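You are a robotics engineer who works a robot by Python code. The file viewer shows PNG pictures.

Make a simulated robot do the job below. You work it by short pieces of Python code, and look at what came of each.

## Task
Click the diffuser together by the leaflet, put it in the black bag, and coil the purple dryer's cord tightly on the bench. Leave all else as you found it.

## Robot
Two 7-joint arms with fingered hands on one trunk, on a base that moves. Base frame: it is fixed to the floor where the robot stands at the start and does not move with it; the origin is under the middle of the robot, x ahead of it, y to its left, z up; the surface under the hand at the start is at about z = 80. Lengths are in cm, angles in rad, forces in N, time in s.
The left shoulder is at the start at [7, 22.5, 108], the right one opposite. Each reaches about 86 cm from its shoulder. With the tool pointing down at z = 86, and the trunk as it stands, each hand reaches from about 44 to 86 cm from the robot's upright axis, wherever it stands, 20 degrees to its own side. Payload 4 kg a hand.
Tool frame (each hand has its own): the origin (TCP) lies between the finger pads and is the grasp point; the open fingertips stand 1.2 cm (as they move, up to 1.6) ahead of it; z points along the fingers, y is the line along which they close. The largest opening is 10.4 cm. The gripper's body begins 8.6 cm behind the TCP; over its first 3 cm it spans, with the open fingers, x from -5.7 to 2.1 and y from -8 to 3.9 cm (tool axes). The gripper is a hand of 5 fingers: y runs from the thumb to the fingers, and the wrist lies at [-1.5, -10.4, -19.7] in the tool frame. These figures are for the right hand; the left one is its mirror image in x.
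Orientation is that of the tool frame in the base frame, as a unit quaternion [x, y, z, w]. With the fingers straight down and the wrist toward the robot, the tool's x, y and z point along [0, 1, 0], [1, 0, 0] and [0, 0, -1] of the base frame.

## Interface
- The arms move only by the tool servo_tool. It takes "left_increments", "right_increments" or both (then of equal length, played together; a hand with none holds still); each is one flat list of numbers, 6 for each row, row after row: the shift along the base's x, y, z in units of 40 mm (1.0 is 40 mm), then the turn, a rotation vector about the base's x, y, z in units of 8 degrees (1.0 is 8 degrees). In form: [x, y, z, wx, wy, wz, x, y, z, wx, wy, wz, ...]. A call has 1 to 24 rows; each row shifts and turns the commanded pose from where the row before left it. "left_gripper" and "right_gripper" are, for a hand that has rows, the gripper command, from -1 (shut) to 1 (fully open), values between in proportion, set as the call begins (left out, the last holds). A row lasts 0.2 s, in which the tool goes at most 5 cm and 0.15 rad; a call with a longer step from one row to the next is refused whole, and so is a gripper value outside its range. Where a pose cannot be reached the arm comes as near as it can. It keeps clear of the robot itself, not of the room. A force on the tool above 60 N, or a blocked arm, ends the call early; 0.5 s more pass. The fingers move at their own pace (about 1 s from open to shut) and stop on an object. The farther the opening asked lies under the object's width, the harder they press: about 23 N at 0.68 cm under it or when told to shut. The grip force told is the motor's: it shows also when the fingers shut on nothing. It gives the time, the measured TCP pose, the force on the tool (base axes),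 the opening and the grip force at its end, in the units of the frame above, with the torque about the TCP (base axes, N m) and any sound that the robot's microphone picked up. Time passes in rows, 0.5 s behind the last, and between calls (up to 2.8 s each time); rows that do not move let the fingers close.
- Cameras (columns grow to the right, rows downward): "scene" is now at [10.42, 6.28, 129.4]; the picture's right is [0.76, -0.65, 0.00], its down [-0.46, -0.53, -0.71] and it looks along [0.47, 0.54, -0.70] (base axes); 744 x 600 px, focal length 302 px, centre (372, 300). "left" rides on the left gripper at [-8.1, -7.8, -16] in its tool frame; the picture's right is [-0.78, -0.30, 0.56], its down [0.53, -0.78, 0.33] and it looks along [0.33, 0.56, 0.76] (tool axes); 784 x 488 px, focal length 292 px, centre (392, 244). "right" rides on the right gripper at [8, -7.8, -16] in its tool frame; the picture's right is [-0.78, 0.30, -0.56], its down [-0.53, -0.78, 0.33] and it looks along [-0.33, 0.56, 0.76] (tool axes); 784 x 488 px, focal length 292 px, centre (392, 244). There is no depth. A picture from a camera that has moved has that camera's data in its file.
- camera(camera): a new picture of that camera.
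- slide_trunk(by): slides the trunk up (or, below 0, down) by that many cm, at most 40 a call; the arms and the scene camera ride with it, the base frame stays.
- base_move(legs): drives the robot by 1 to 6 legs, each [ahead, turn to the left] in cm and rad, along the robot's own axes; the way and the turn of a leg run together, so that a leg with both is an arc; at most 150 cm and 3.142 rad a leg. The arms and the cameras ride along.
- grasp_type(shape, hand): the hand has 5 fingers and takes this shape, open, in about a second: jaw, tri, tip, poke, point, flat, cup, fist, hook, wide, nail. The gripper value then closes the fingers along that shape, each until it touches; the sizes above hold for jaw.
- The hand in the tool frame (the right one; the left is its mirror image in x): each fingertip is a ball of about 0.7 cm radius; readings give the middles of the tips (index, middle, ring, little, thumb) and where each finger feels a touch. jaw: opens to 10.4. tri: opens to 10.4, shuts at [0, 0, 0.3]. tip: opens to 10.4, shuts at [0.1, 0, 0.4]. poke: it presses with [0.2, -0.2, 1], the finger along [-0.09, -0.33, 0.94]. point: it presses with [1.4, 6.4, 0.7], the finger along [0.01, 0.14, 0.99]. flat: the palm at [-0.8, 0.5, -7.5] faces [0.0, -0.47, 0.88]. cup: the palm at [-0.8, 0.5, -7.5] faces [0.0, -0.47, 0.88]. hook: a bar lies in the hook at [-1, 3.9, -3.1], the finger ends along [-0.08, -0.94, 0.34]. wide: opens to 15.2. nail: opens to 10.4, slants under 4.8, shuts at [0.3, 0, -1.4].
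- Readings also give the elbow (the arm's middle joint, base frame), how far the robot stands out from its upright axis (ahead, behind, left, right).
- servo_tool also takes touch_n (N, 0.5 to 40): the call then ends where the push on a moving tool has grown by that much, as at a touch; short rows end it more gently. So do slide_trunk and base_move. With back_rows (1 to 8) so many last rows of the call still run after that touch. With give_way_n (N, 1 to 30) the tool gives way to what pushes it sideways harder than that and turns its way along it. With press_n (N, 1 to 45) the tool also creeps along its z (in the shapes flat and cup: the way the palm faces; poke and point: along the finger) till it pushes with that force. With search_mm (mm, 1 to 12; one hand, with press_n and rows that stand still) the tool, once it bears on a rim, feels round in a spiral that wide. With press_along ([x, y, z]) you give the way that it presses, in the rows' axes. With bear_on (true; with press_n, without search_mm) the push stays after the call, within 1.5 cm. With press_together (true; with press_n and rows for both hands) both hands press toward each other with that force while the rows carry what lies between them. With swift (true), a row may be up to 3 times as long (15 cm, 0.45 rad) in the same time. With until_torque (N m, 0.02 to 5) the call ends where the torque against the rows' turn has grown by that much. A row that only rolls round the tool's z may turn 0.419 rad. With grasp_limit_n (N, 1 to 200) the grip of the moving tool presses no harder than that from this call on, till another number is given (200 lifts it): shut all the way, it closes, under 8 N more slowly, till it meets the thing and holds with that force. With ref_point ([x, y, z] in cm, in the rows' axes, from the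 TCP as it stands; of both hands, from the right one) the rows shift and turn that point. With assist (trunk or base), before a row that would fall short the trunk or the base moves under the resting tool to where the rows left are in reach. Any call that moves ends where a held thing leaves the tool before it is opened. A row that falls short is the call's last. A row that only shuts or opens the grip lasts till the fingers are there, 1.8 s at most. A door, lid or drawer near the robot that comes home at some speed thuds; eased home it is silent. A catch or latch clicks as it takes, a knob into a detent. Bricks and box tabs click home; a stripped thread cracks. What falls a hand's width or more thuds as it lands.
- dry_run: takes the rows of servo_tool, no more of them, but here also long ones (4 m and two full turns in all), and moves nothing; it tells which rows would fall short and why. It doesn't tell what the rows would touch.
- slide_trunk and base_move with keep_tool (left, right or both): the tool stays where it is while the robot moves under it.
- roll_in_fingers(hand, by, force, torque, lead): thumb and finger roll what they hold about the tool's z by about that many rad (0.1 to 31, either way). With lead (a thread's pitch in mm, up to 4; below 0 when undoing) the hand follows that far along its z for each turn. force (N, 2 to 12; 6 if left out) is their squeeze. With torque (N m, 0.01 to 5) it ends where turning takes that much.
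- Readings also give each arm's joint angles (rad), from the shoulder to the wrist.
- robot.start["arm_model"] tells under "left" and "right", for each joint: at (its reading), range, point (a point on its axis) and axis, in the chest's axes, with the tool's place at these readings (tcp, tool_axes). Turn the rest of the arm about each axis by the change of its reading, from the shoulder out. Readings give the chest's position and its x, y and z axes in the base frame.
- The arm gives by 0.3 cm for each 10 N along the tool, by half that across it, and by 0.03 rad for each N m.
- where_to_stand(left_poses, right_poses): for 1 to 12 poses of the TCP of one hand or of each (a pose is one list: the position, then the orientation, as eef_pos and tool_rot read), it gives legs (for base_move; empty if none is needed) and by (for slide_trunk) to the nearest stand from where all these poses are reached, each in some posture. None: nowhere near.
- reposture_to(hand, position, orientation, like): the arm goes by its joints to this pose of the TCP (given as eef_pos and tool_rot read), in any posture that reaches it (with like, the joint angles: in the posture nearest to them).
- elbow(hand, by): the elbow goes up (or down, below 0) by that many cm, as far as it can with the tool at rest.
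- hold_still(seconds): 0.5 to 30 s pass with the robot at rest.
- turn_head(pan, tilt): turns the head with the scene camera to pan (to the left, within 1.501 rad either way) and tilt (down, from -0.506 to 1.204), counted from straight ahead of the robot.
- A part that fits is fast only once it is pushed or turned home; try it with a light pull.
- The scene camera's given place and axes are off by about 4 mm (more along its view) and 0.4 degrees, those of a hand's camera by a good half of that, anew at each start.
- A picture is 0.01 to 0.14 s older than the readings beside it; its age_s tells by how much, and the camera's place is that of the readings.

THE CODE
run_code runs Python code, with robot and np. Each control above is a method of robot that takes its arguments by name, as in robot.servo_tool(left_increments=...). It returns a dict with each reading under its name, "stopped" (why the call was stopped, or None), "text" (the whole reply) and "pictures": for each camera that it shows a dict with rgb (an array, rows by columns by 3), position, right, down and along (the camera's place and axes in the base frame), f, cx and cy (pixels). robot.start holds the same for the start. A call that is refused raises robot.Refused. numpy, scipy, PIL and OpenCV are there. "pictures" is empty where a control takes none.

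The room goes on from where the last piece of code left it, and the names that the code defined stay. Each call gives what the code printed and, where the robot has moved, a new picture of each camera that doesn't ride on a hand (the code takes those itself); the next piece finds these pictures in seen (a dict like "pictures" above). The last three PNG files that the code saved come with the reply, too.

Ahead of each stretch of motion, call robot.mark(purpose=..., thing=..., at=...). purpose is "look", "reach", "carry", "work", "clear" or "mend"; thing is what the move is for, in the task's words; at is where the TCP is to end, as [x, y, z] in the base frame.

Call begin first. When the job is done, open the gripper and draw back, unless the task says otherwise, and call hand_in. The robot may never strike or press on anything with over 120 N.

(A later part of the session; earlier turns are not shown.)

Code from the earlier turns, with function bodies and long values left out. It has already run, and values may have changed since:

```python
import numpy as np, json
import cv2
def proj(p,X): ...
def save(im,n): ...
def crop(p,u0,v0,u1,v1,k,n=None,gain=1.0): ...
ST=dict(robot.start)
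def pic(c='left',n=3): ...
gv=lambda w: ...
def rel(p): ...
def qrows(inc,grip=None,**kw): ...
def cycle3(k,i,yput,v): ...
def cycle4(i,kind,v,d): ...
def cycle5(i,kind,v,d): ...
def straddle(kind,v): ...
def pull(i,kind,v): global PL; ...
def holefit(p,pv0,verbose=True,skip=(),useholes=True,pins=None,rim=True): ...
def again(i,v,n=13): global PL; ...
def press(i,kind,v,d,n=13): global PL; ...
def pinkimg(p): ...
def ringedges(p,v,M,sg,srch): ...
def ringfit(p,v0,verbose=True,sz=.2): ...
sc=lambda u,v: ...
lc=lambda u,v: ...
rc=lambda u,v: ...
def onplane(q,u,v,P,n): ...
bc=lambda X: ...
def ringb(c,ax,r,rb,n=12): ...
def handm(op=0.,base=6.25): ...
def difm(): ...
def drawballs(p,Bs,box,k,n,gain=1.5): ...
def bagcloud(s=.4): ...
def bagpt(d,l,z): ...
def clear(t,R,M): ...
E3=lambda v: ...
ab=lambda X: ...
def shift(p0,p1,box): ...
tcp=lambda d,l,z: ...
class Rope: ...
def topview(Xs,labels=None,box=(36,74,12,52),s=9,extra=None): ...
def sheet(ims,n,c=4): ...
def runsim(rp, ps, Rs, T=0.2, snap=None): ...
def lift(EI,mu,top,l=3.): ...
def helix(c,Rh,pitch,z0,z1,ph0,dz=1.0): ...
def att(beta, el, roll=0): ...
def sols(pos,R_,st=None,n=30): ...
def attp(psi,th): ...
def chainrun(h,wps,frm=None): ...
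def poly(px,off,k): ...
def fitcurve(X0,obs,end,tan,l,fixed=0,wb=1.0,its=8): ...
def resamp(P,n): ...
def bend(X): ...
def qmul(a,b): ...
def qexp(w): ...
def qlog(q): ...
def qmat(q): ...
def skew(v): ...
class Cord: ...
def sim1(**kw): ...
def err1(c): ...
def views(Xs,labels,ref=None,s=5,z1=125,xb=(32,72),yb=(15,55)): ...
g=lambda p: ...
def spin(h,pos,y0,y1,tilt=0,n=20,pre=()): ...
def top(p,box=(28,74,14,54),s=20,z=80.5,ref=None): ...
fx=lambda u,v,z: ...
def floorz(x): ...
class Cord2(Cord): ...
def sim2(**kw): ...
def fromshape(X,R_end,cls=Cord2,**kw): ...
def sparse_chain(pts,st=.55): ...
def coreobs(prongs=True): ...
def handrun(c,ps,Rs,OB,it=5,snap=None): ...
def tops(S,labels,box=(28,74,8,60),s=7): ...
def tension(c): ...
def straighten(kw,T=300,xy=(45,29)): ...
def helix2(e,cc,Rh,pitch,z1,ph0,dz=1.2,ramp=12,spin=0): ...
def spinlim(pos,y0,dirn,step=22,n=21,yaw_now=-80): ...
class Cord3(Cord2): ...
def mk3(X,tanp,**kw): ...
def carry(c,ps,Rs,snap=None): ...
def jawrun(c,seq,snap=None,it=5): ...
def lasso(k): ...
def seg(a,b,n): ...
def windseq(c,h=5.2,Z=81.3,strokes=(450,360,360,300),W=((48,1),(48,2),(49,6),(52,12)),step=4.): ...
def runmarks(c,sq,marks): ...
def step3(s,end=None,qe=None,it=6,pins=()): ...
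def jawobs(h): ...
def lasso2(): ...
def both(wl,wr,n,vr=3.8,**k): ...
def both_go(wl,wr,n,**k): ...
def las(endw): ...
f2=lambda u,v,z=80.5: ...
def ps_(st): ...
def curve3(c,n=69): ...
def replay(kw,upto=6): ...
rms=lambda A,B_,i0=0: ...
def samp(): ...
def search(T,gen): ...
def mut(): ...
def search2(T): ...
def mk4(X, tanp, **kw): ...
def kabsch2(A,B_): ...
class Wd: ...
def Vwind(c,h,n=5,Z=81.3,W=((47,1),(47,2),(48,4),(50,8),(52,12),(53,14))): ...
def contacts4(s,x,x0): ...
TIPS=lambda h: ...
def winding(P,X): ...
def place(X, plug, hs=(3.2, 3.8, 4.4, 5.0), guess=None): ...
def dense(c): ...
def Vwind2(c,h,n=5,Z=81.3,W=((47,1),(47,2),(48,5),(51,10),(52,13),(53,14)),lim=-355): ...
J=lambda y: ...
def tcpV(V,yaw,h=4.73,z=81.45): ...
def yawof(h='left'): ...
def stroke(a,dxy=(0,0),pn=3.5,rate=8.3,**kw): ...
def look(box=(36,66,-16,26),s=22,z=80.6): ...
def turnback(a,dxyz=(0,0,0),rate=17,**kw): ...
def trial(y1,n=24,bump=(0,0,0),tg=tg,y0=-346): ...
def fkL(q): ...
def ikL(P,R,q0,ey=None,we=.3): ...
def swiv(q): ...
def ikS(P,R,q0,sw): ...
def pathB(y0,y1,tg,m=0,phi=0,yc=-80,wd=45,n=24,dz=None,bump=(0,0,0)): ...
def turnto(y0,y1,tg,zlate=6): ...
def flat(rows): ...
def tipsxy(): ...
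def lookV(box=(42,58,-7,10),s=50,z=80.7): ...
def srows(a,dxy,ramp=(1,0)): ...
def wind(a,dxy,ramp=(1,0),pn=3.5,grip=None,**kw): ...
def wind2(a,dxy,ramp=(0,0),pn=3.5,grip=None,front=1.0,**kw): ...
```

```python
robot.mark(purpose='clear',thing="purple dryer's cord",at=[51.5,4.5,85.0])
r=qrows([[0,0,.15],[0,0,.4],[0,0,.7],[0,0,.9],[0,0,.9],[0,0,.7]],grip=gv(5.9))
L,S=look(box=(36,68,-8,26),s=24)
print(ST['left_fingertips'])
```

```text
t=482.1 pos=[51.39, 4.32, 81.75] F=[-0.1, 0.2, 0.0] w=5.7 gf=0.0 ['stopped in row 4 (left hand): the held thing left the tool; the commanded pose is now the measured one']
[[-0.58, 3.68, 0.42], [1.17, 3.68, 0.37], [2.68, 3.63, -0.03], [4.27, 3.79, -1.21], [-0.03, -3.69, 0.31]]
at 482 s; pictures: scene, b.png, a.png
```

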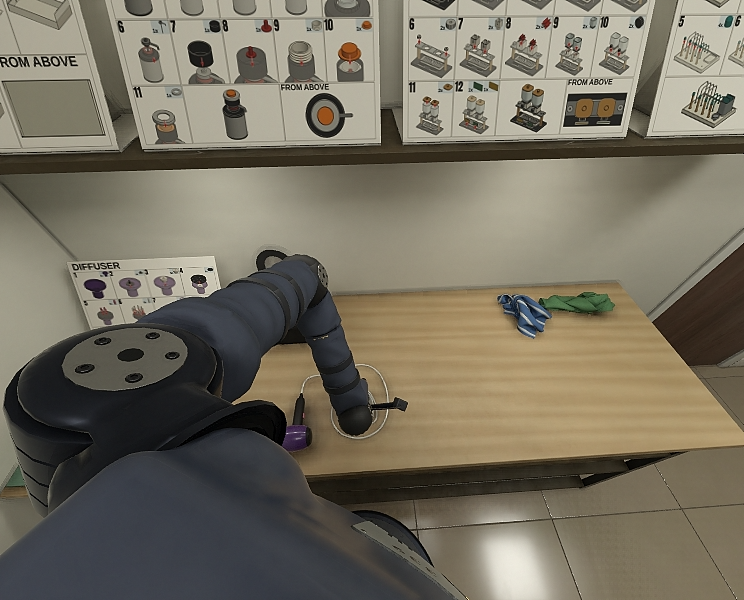

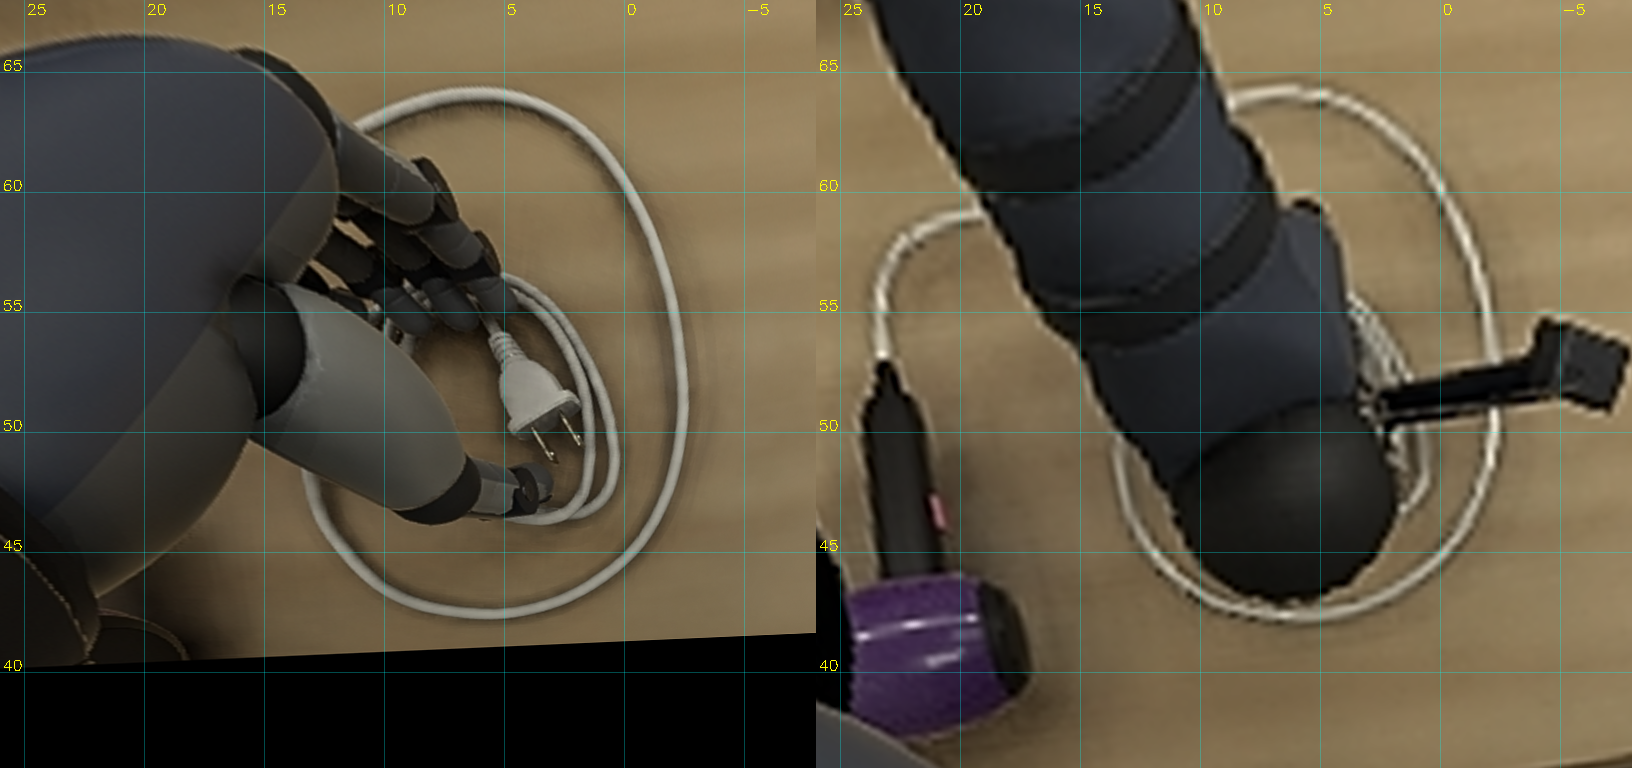

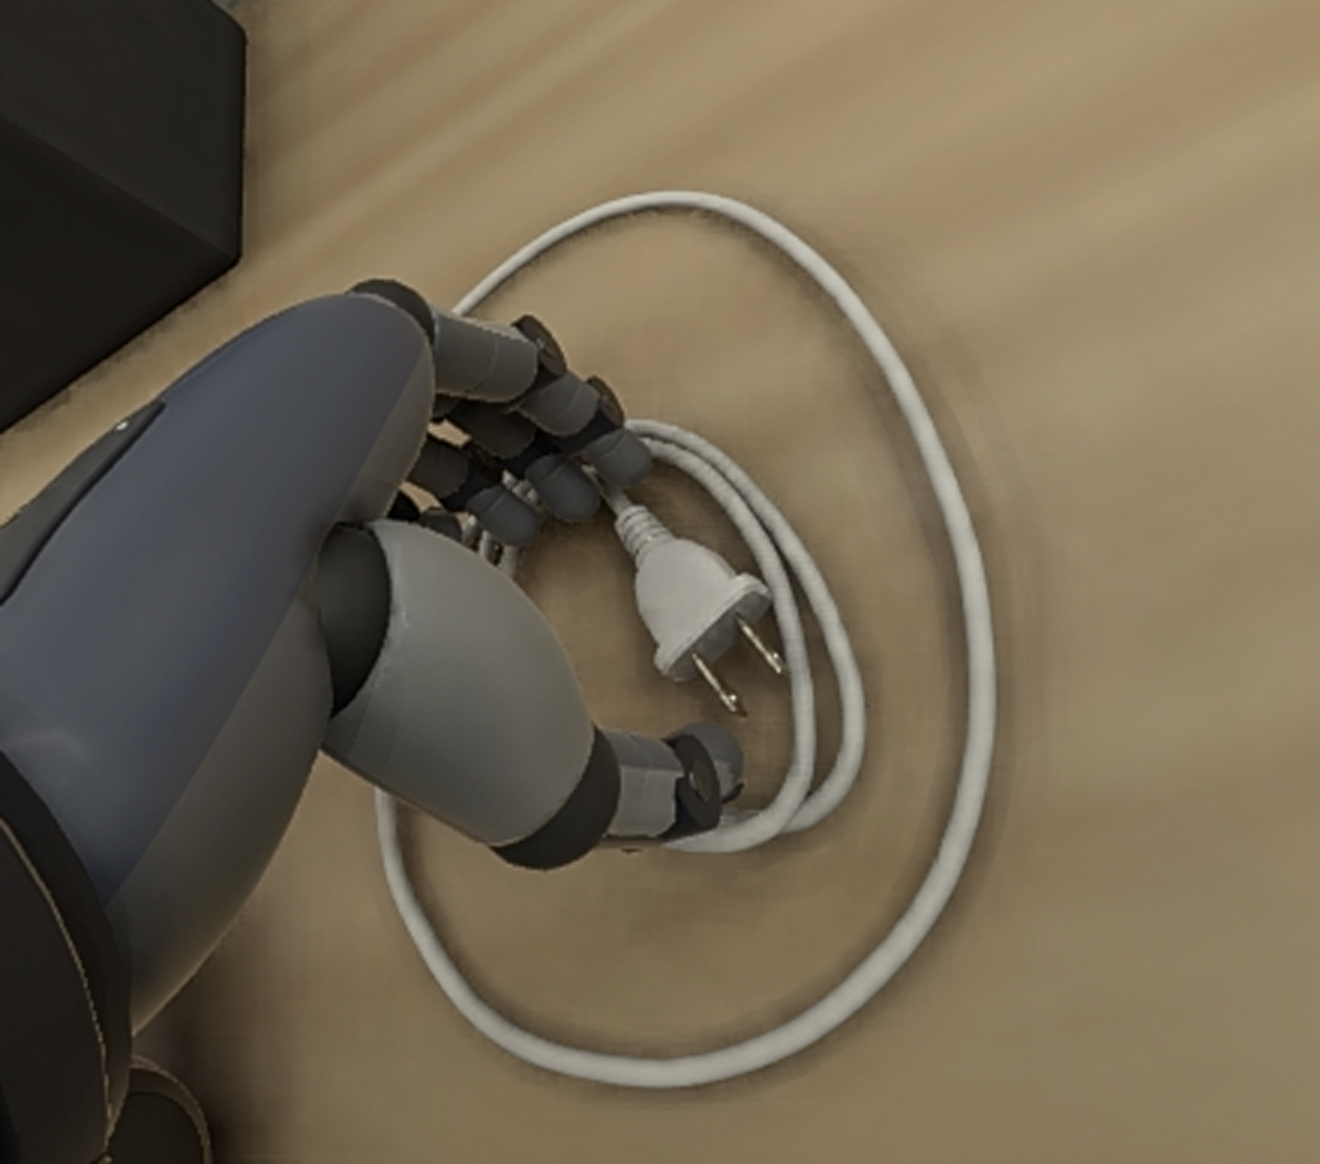

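```python
r=qrows([[0,0,.6],[0,0,.9],[0,0,.9],[0,0,.7]])
La=pic('left',4);crop(La,180,100,620,488,3,'a.png',1.2);print(yawof())
```

```text
t=483.4 pos=[51.39, 4.34, 84.81] F=[1.0, -0.9, -0.2] w=5.72 gf=0.0 []
15.458951764529862
at 483 s; pictures: scene, a.png
```

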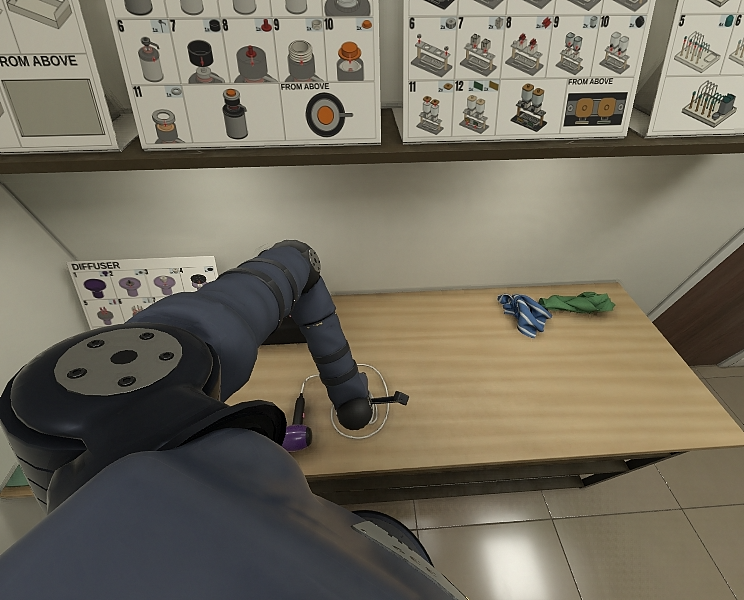

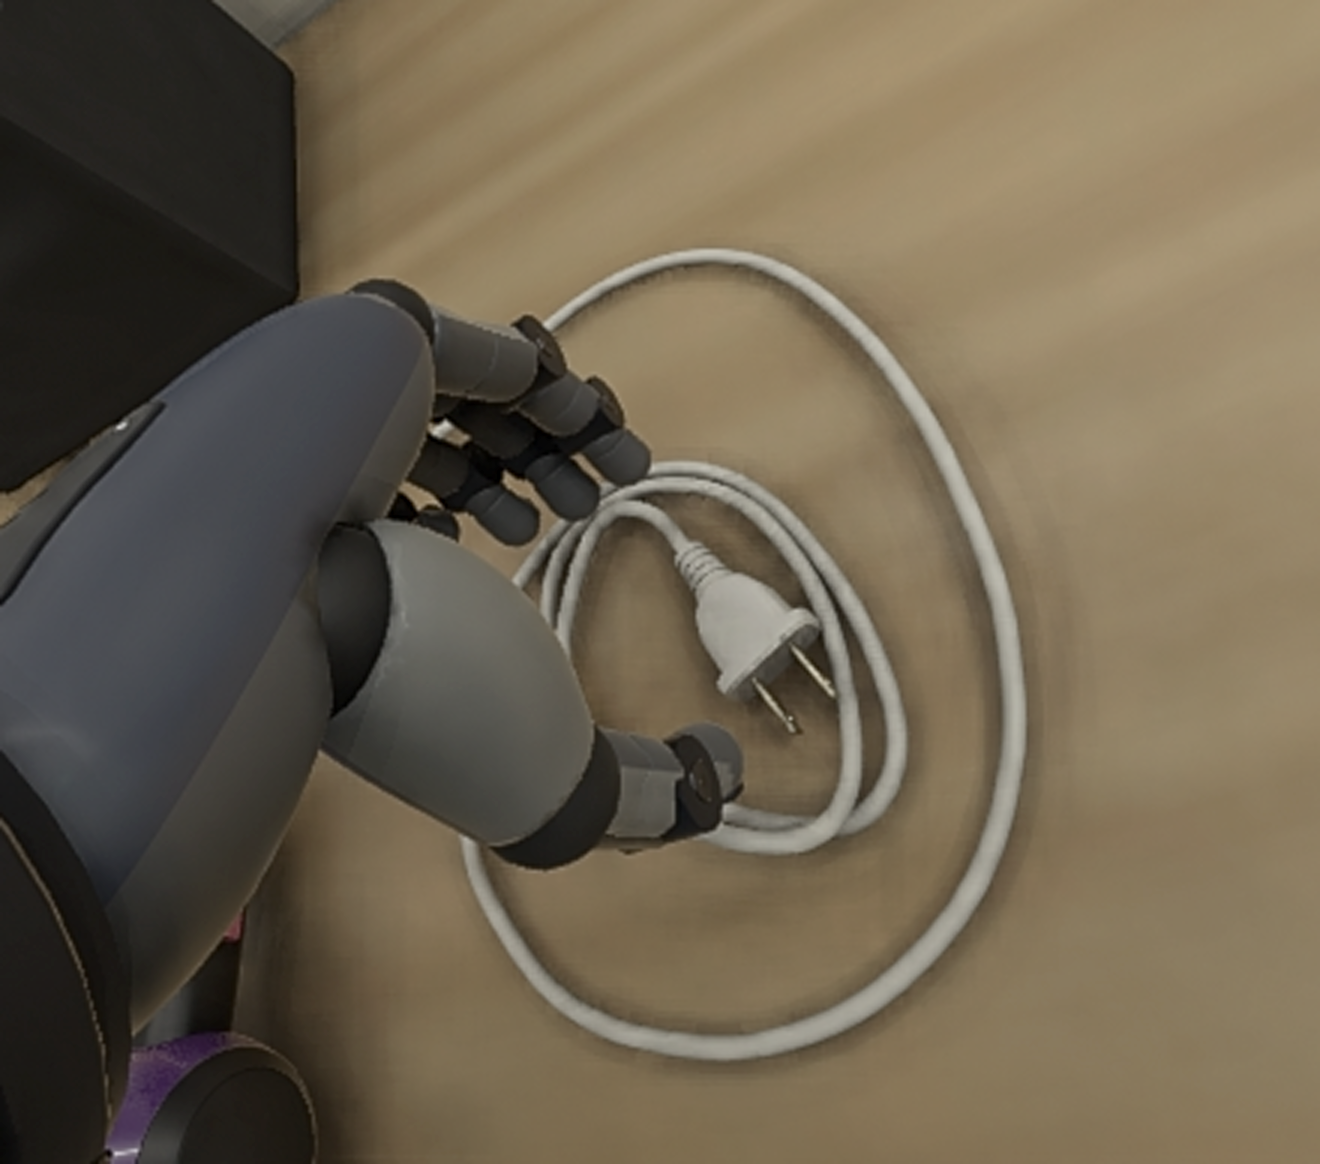

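```python
robot.mark(purpose='reach',thing="purple dryer's cord",at=[51.5,4.7,81.3])
r=turnback(178,(0.1,0.2,0.6))
print(yawof(),ST['left_joint angles'],ST['left_elbow'])
Lb=pic('left',4);S=pic('scene',5)
box=(41,60,-3,15)
save(np.hstack([top(La,box,48,80.7),top(Lb,box,48,80.7)]),'b.png');crop(Lb,180,100,620,488,3,'a.png',1.2)
```

```text
t=486.4 pos=[51.5, 4.58, 85.52] F=[-0.3, 1.2, -0.2] w=5.72 gf=0.1 []
-166.41764053138886 [0.705, 0.724, -1.412, 1.157, -1.4, 1.269, 1.026] [49.15, 24.73, 124.33]
at 486 s; pictures: scene, b.png, a.png
```

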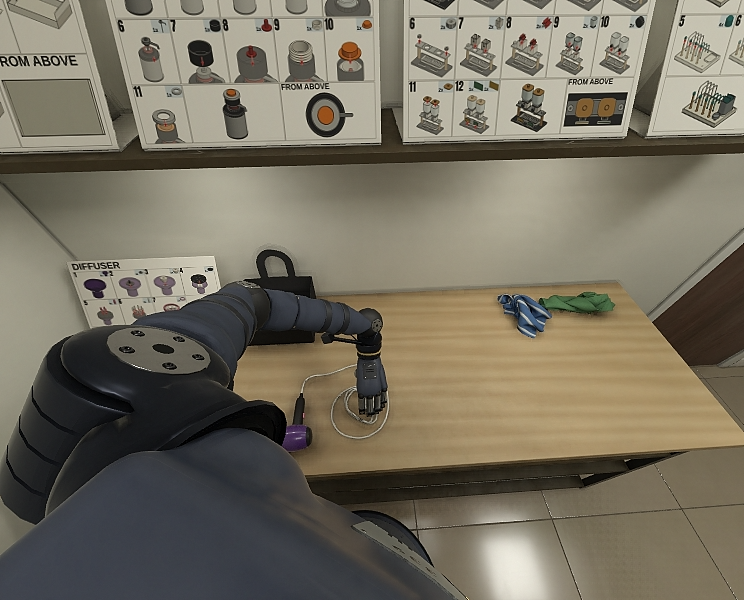

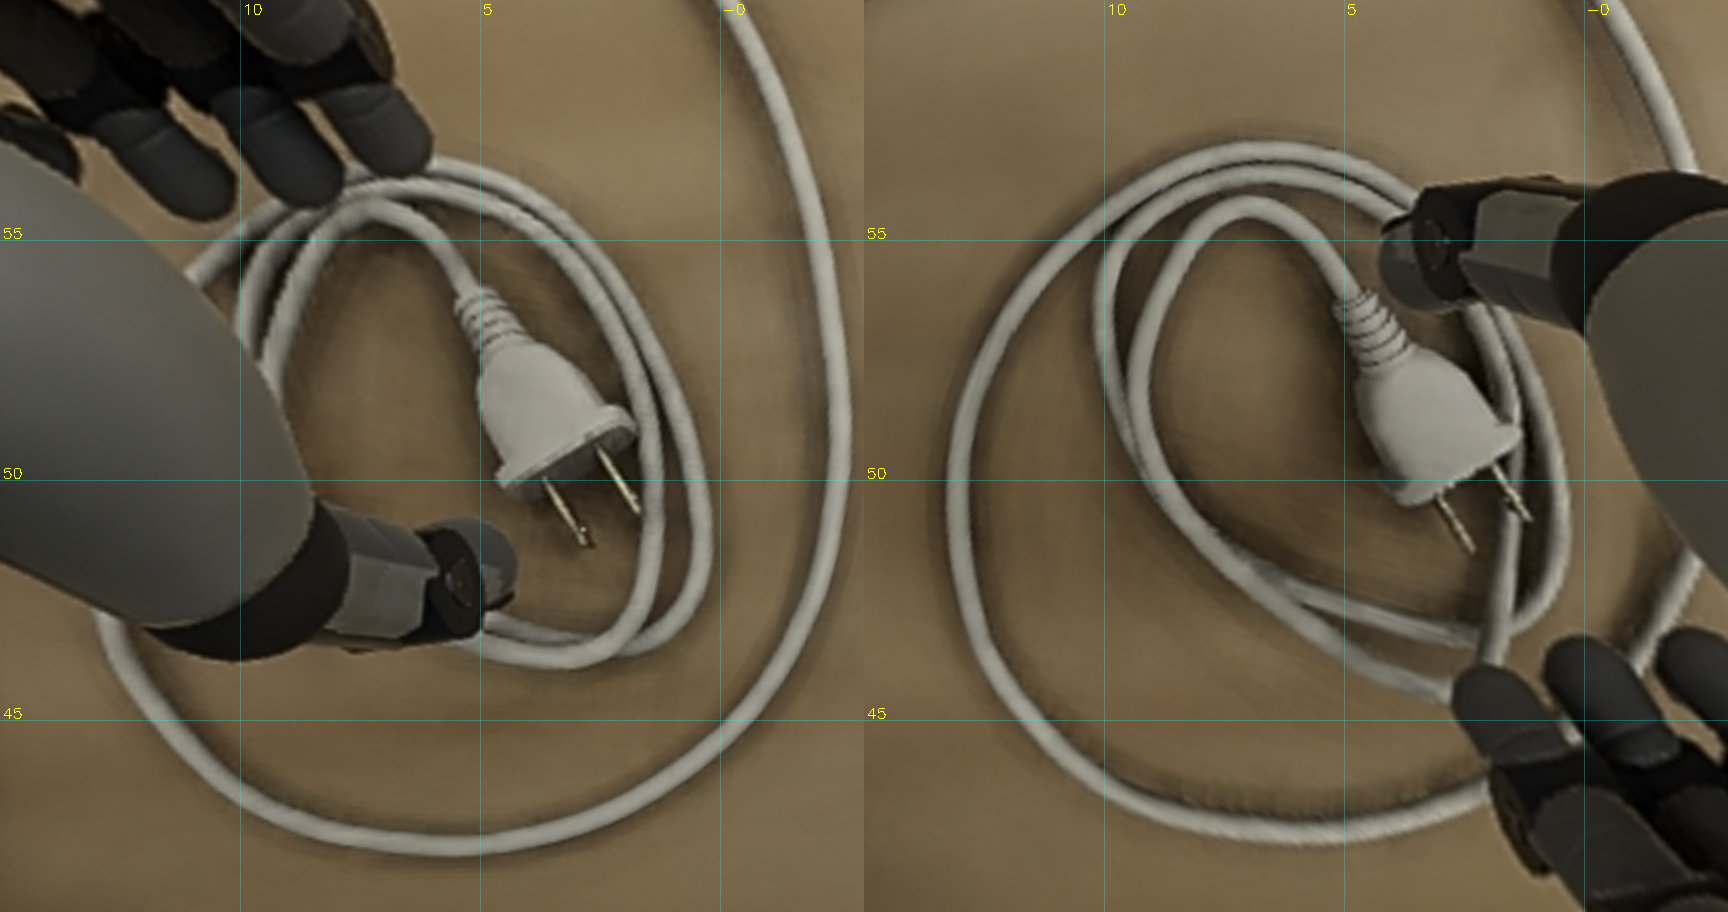

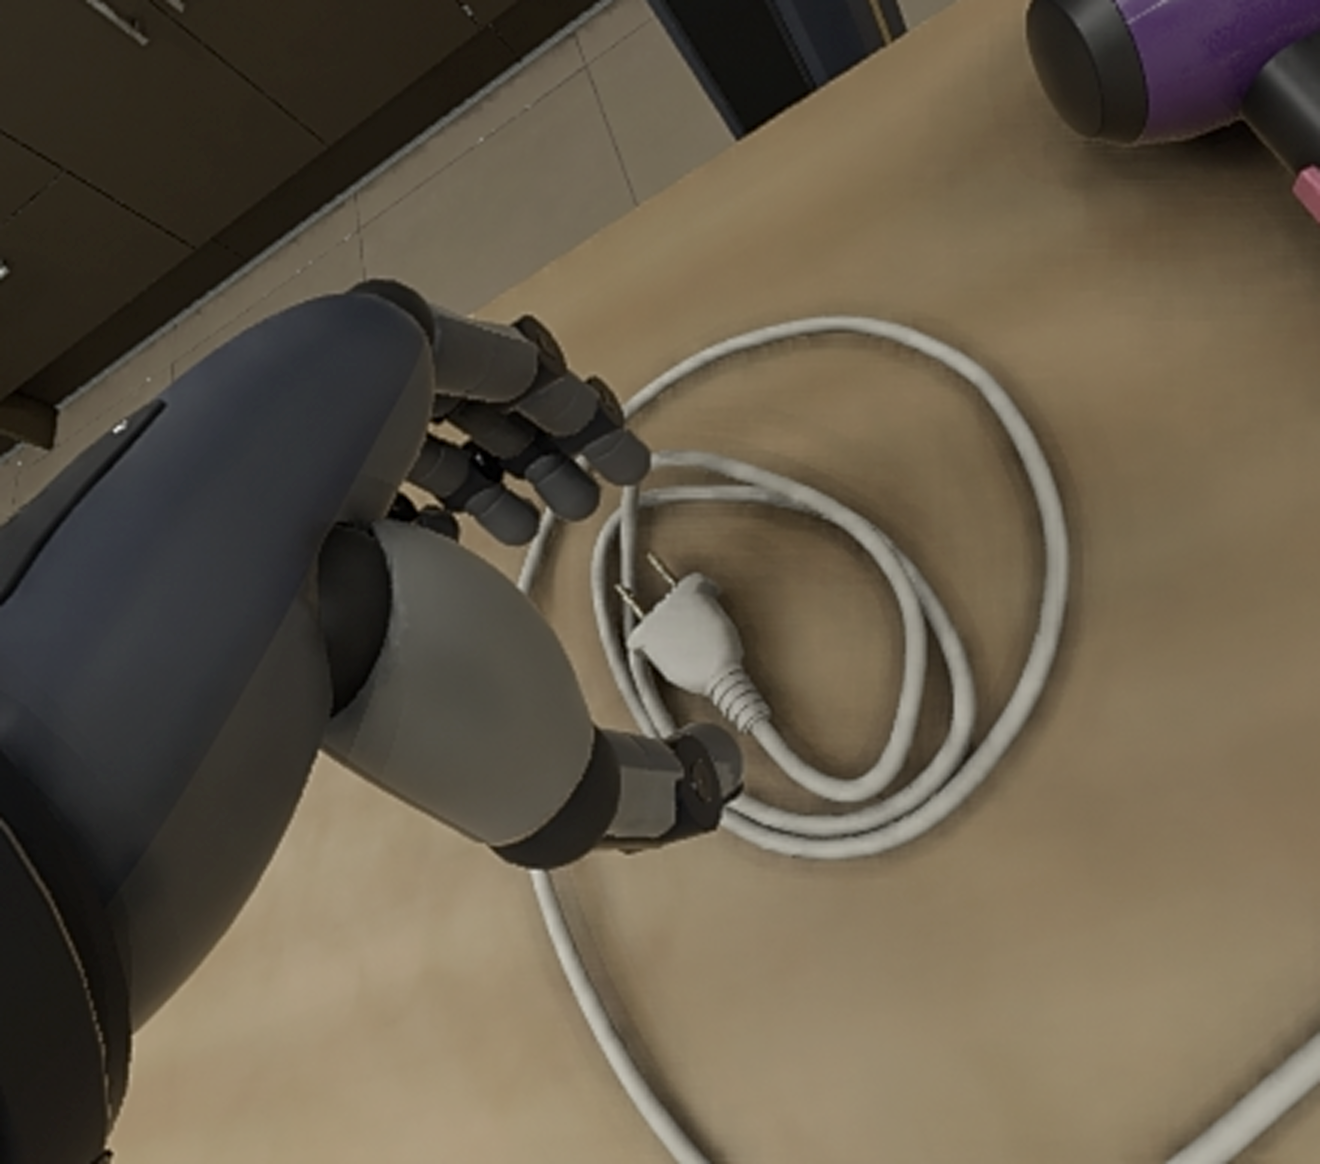

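```python
Sr=rel(S)
for z in (80.2,88,90,92,94,96,98): print(z,proj(Sr,np.array([71.1,23.7,z])))
crop(S,200,230,420,460,5,'a.png',1.6)
tg=tcpV((54.38,5.25),12,h=3.28,z=83.3);print(tg)
rows=turnto(yawof(),12.0,tg,4);t=robot.dry_run(left_increments=flat(rows))['text'];print(len(rows),t[:200])
if 'every row' in t:
    robot.mark(purpose='reach',thing="purple dryer's cord",at=[float(tg[0]),float(tg[1]),81.3])
    r=qrows(rows,grip=gv(5.0))
    print(yawof(),ST['left_joint angles'],ST['left_elbow'])
    L=pic('left',4);box=(44,59,-1,13);s=60;im=top(L,box,s,80.7);x0,x1,y0,y1=box
    for P in tipsxy()[[0,1,2,4]]: cv2.circle(im,(int((y1-P[1])*s),int((x1-P[0])*s)),int(.7*s),(255,0,0),1)
    save(im,'b.png');print(tipsxy())
```

```text
80.2 [314.46 341.65]
88 [310.87 327.94]
90 [309.87 324.14]
92 [308.84 320.23]
94 [307.78 316.17]
96 [306.68 311.99]
98 [305.54 307.65]
[51.21  4.4  83.3 ]
21 every row is in reach
left fingertips at the last pose, as now bent (base frame): [[54.8, 4.5, 82.9], [54.5, 6.2, 82.7], [54.2, 7.8, 83.0], [54.1, 9.5, 84.1], [47.5, 3.6, 82.9]]
t=492.0 pos=[51.22, 4.51, 83.19] F=[-0.1, -0.7, 0.3] w=5.02 gf=0.0 []
11.68983932362759 [0.38, 0.791, -1.48, 1.693, -0.12, -1.269, 2.239] [43.08, 30.38, 120.94]
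[[54.49  4.56 82.8 ]
 [54.19  6.12 82.78]
 [53.92  7.82 82.96]
 [53.77  9.46 84.11]
 [48.03  3.8  82.91]]
at 492 s; pictures: scene, a.png, b.png
```

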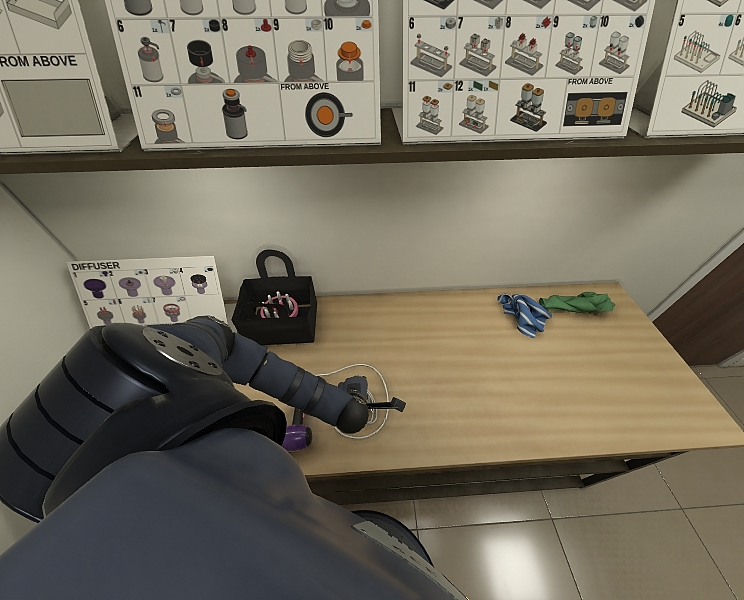

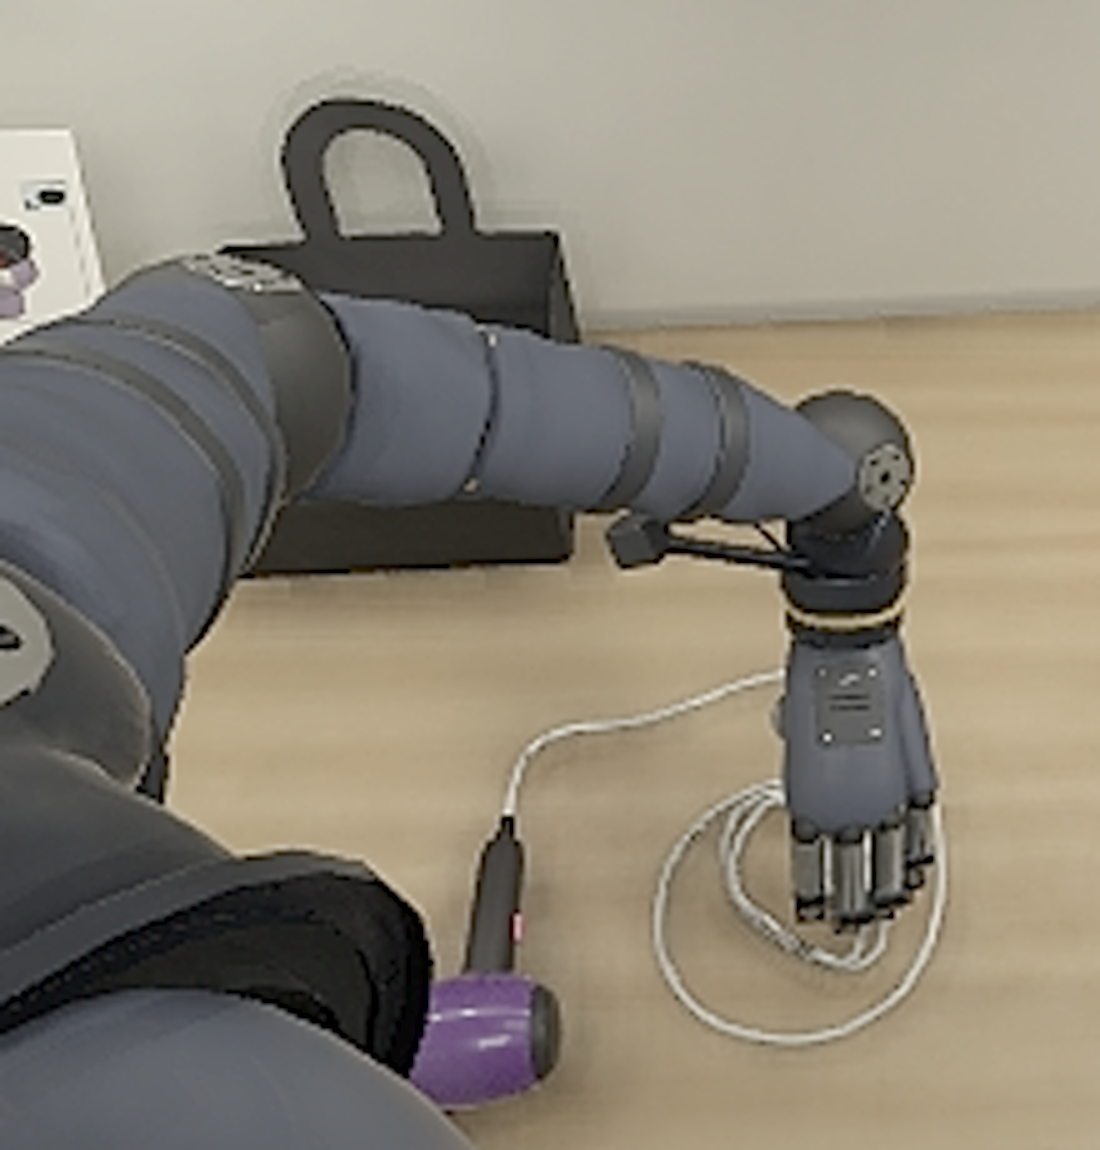

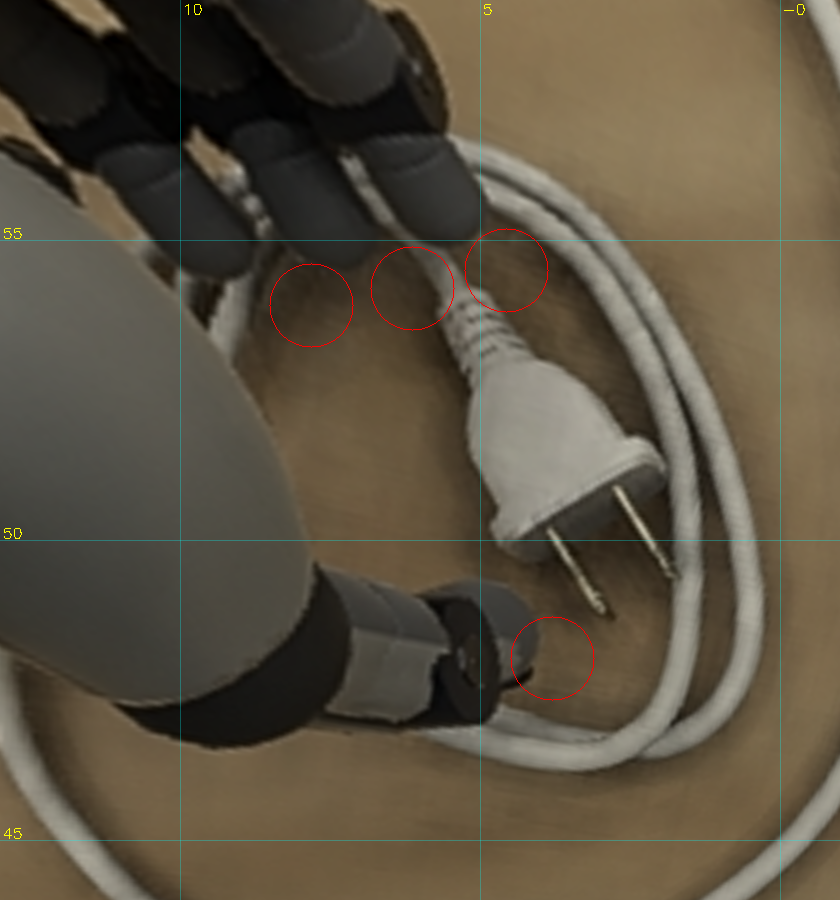

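```python
r=qrows([[.05,.12,-.5],[.0,.0,-.45],[0,0,-.35],[0,0,-.3],[0,0,-.2],[0,0,-.2],[0,0,-.15]],touch_n=2.5)
L=lookV(box=(44,59,-1,13),s=60)
# bag's near top corner, from the scene picture and the hand picture after the third stroke
S=pic('scene',5);crop(S,220,240,340,360,8,'c.png',2.0)
crop(La,60,20,330,290,4,'a.png',2.0)
```

```text
t=494.0 pos=[51.19, 4.46, 81.33] F=[0.4, -0.3, 1.5] w=4.95 gf=0.1 ['left_touch: [[-0.28, 2.61, 0.71], -, -, -, -]', "stopped in row 7 (left hand): the force on the tool changed by as much as was asked; the commanded pose now lies on the row's line, as far along as the tool got"]
at 494 s; pictures: scene, b.png, c.png, a.png
```

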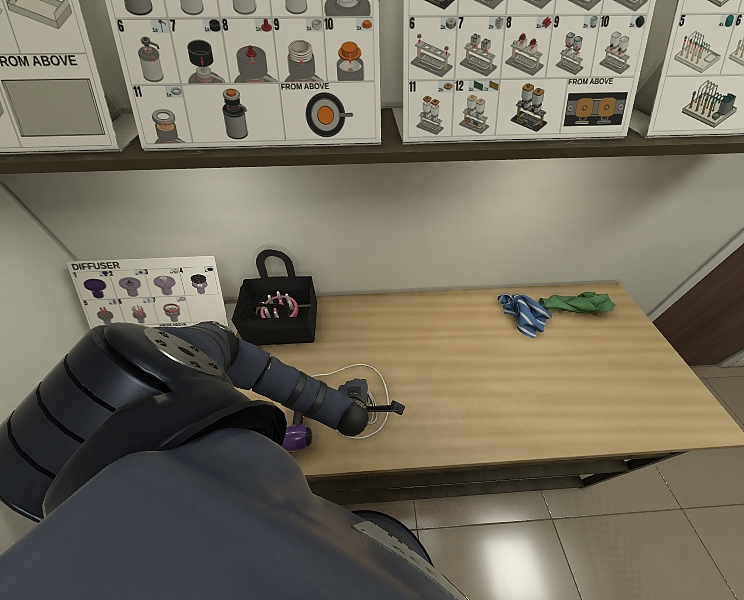

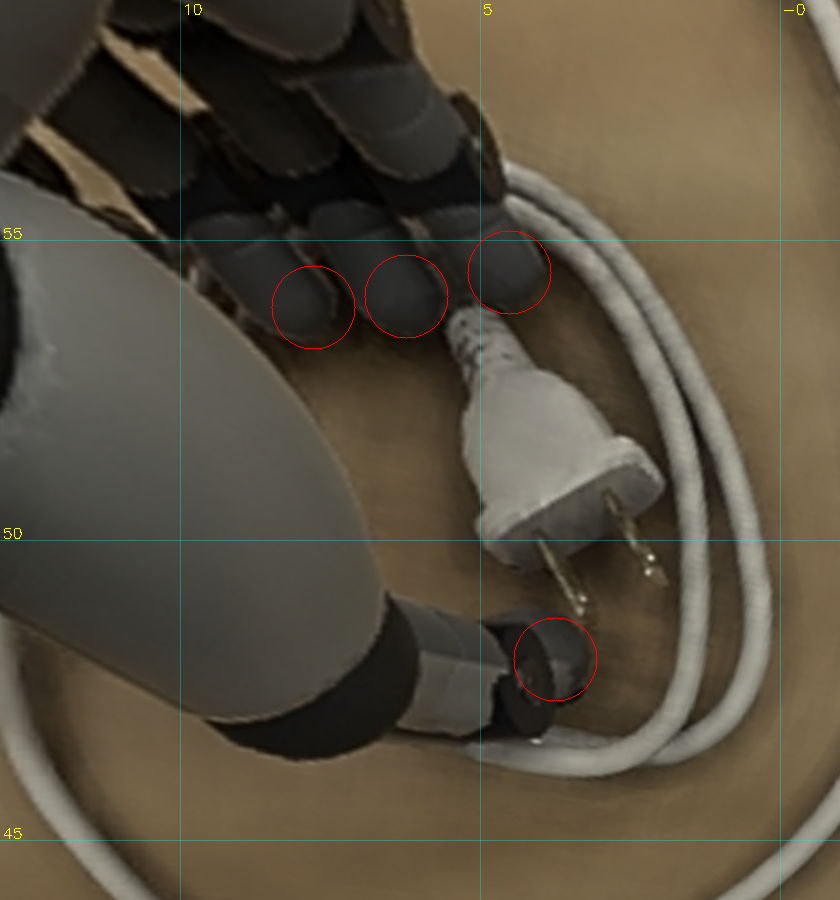

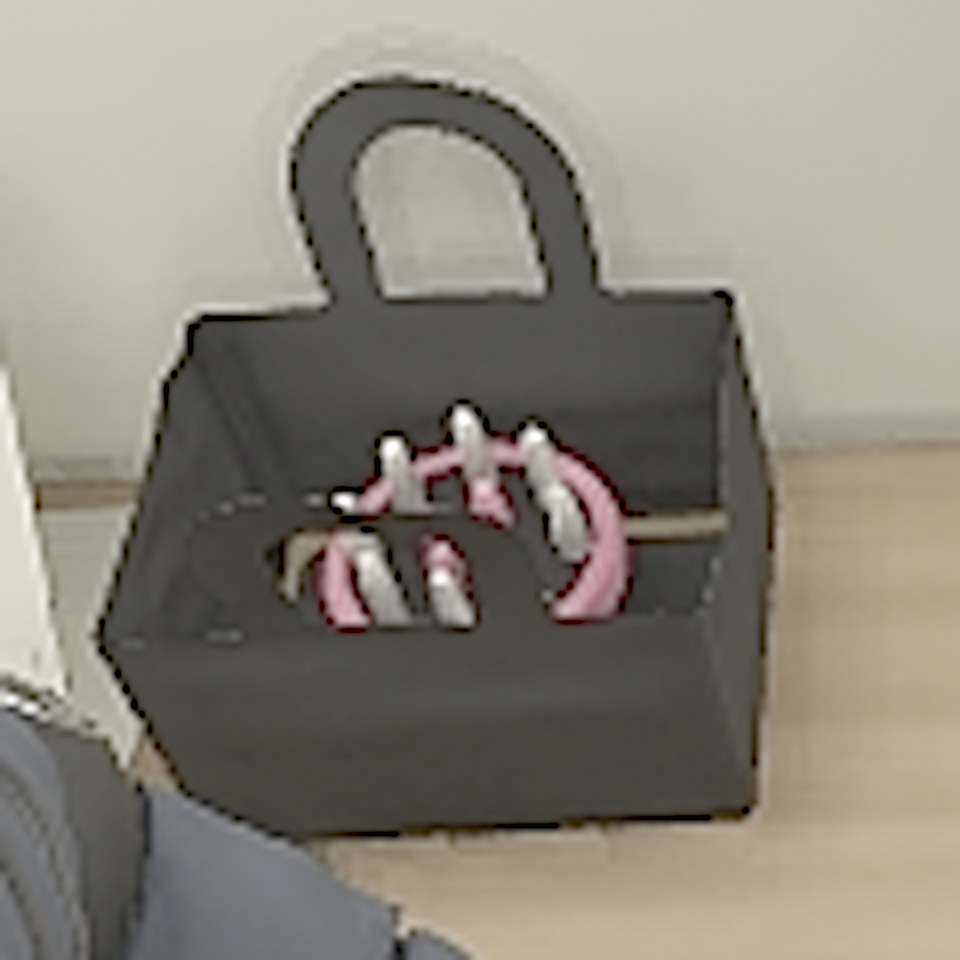

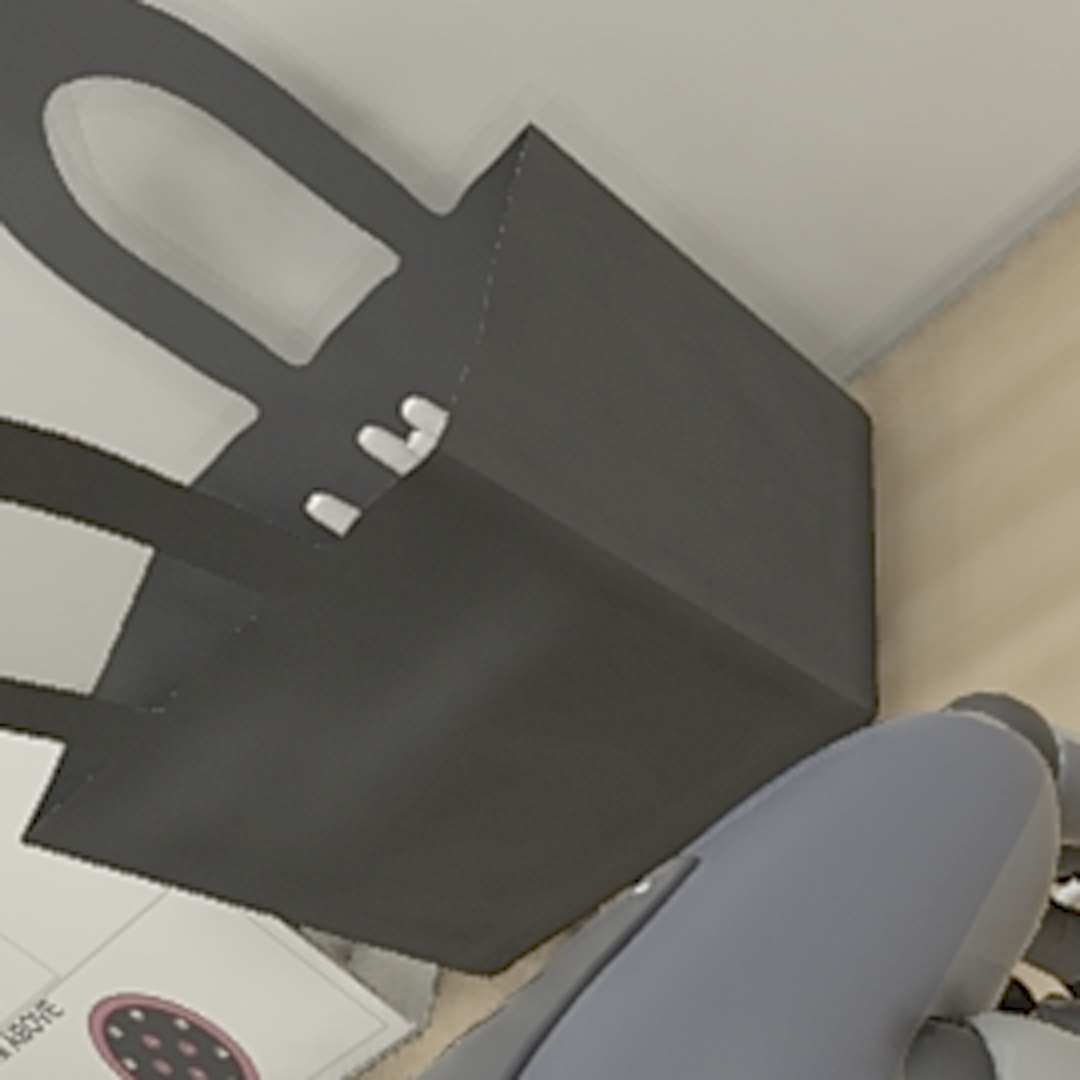

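```python
robot.mark(purpose='work',thing="purple dryer's cord",at=[55.5,8.2,81.3])
r=wind2(170,(4.3,3.7),ramp=(1,0),grip=gv(6.4))
L,S=look(box=(40,70,-6,28),s=24)
```

```text
21 every row is in reach
t=498.9 pos=[55.42, 8.15, 81.23] F=[0.0, -0.4, 4.9] w=4.13 gf=0.1 ['left_touch: [[-0.33, 2.37, 0.65], -, -, -, -]']
-158.3 [0.756, 0.646, -1.59, 0.785, -1.11, 1.201, 0.787] [[-0.65, 2.98, 0.41], [1.03, 2.8, 0.43], [2.62, 2.31, 0.01], [4.33, 2.53, -1.33], [-0.01, -2.9, 0.26]]
at 499 s; pictures: scene, b.png, a.png
```

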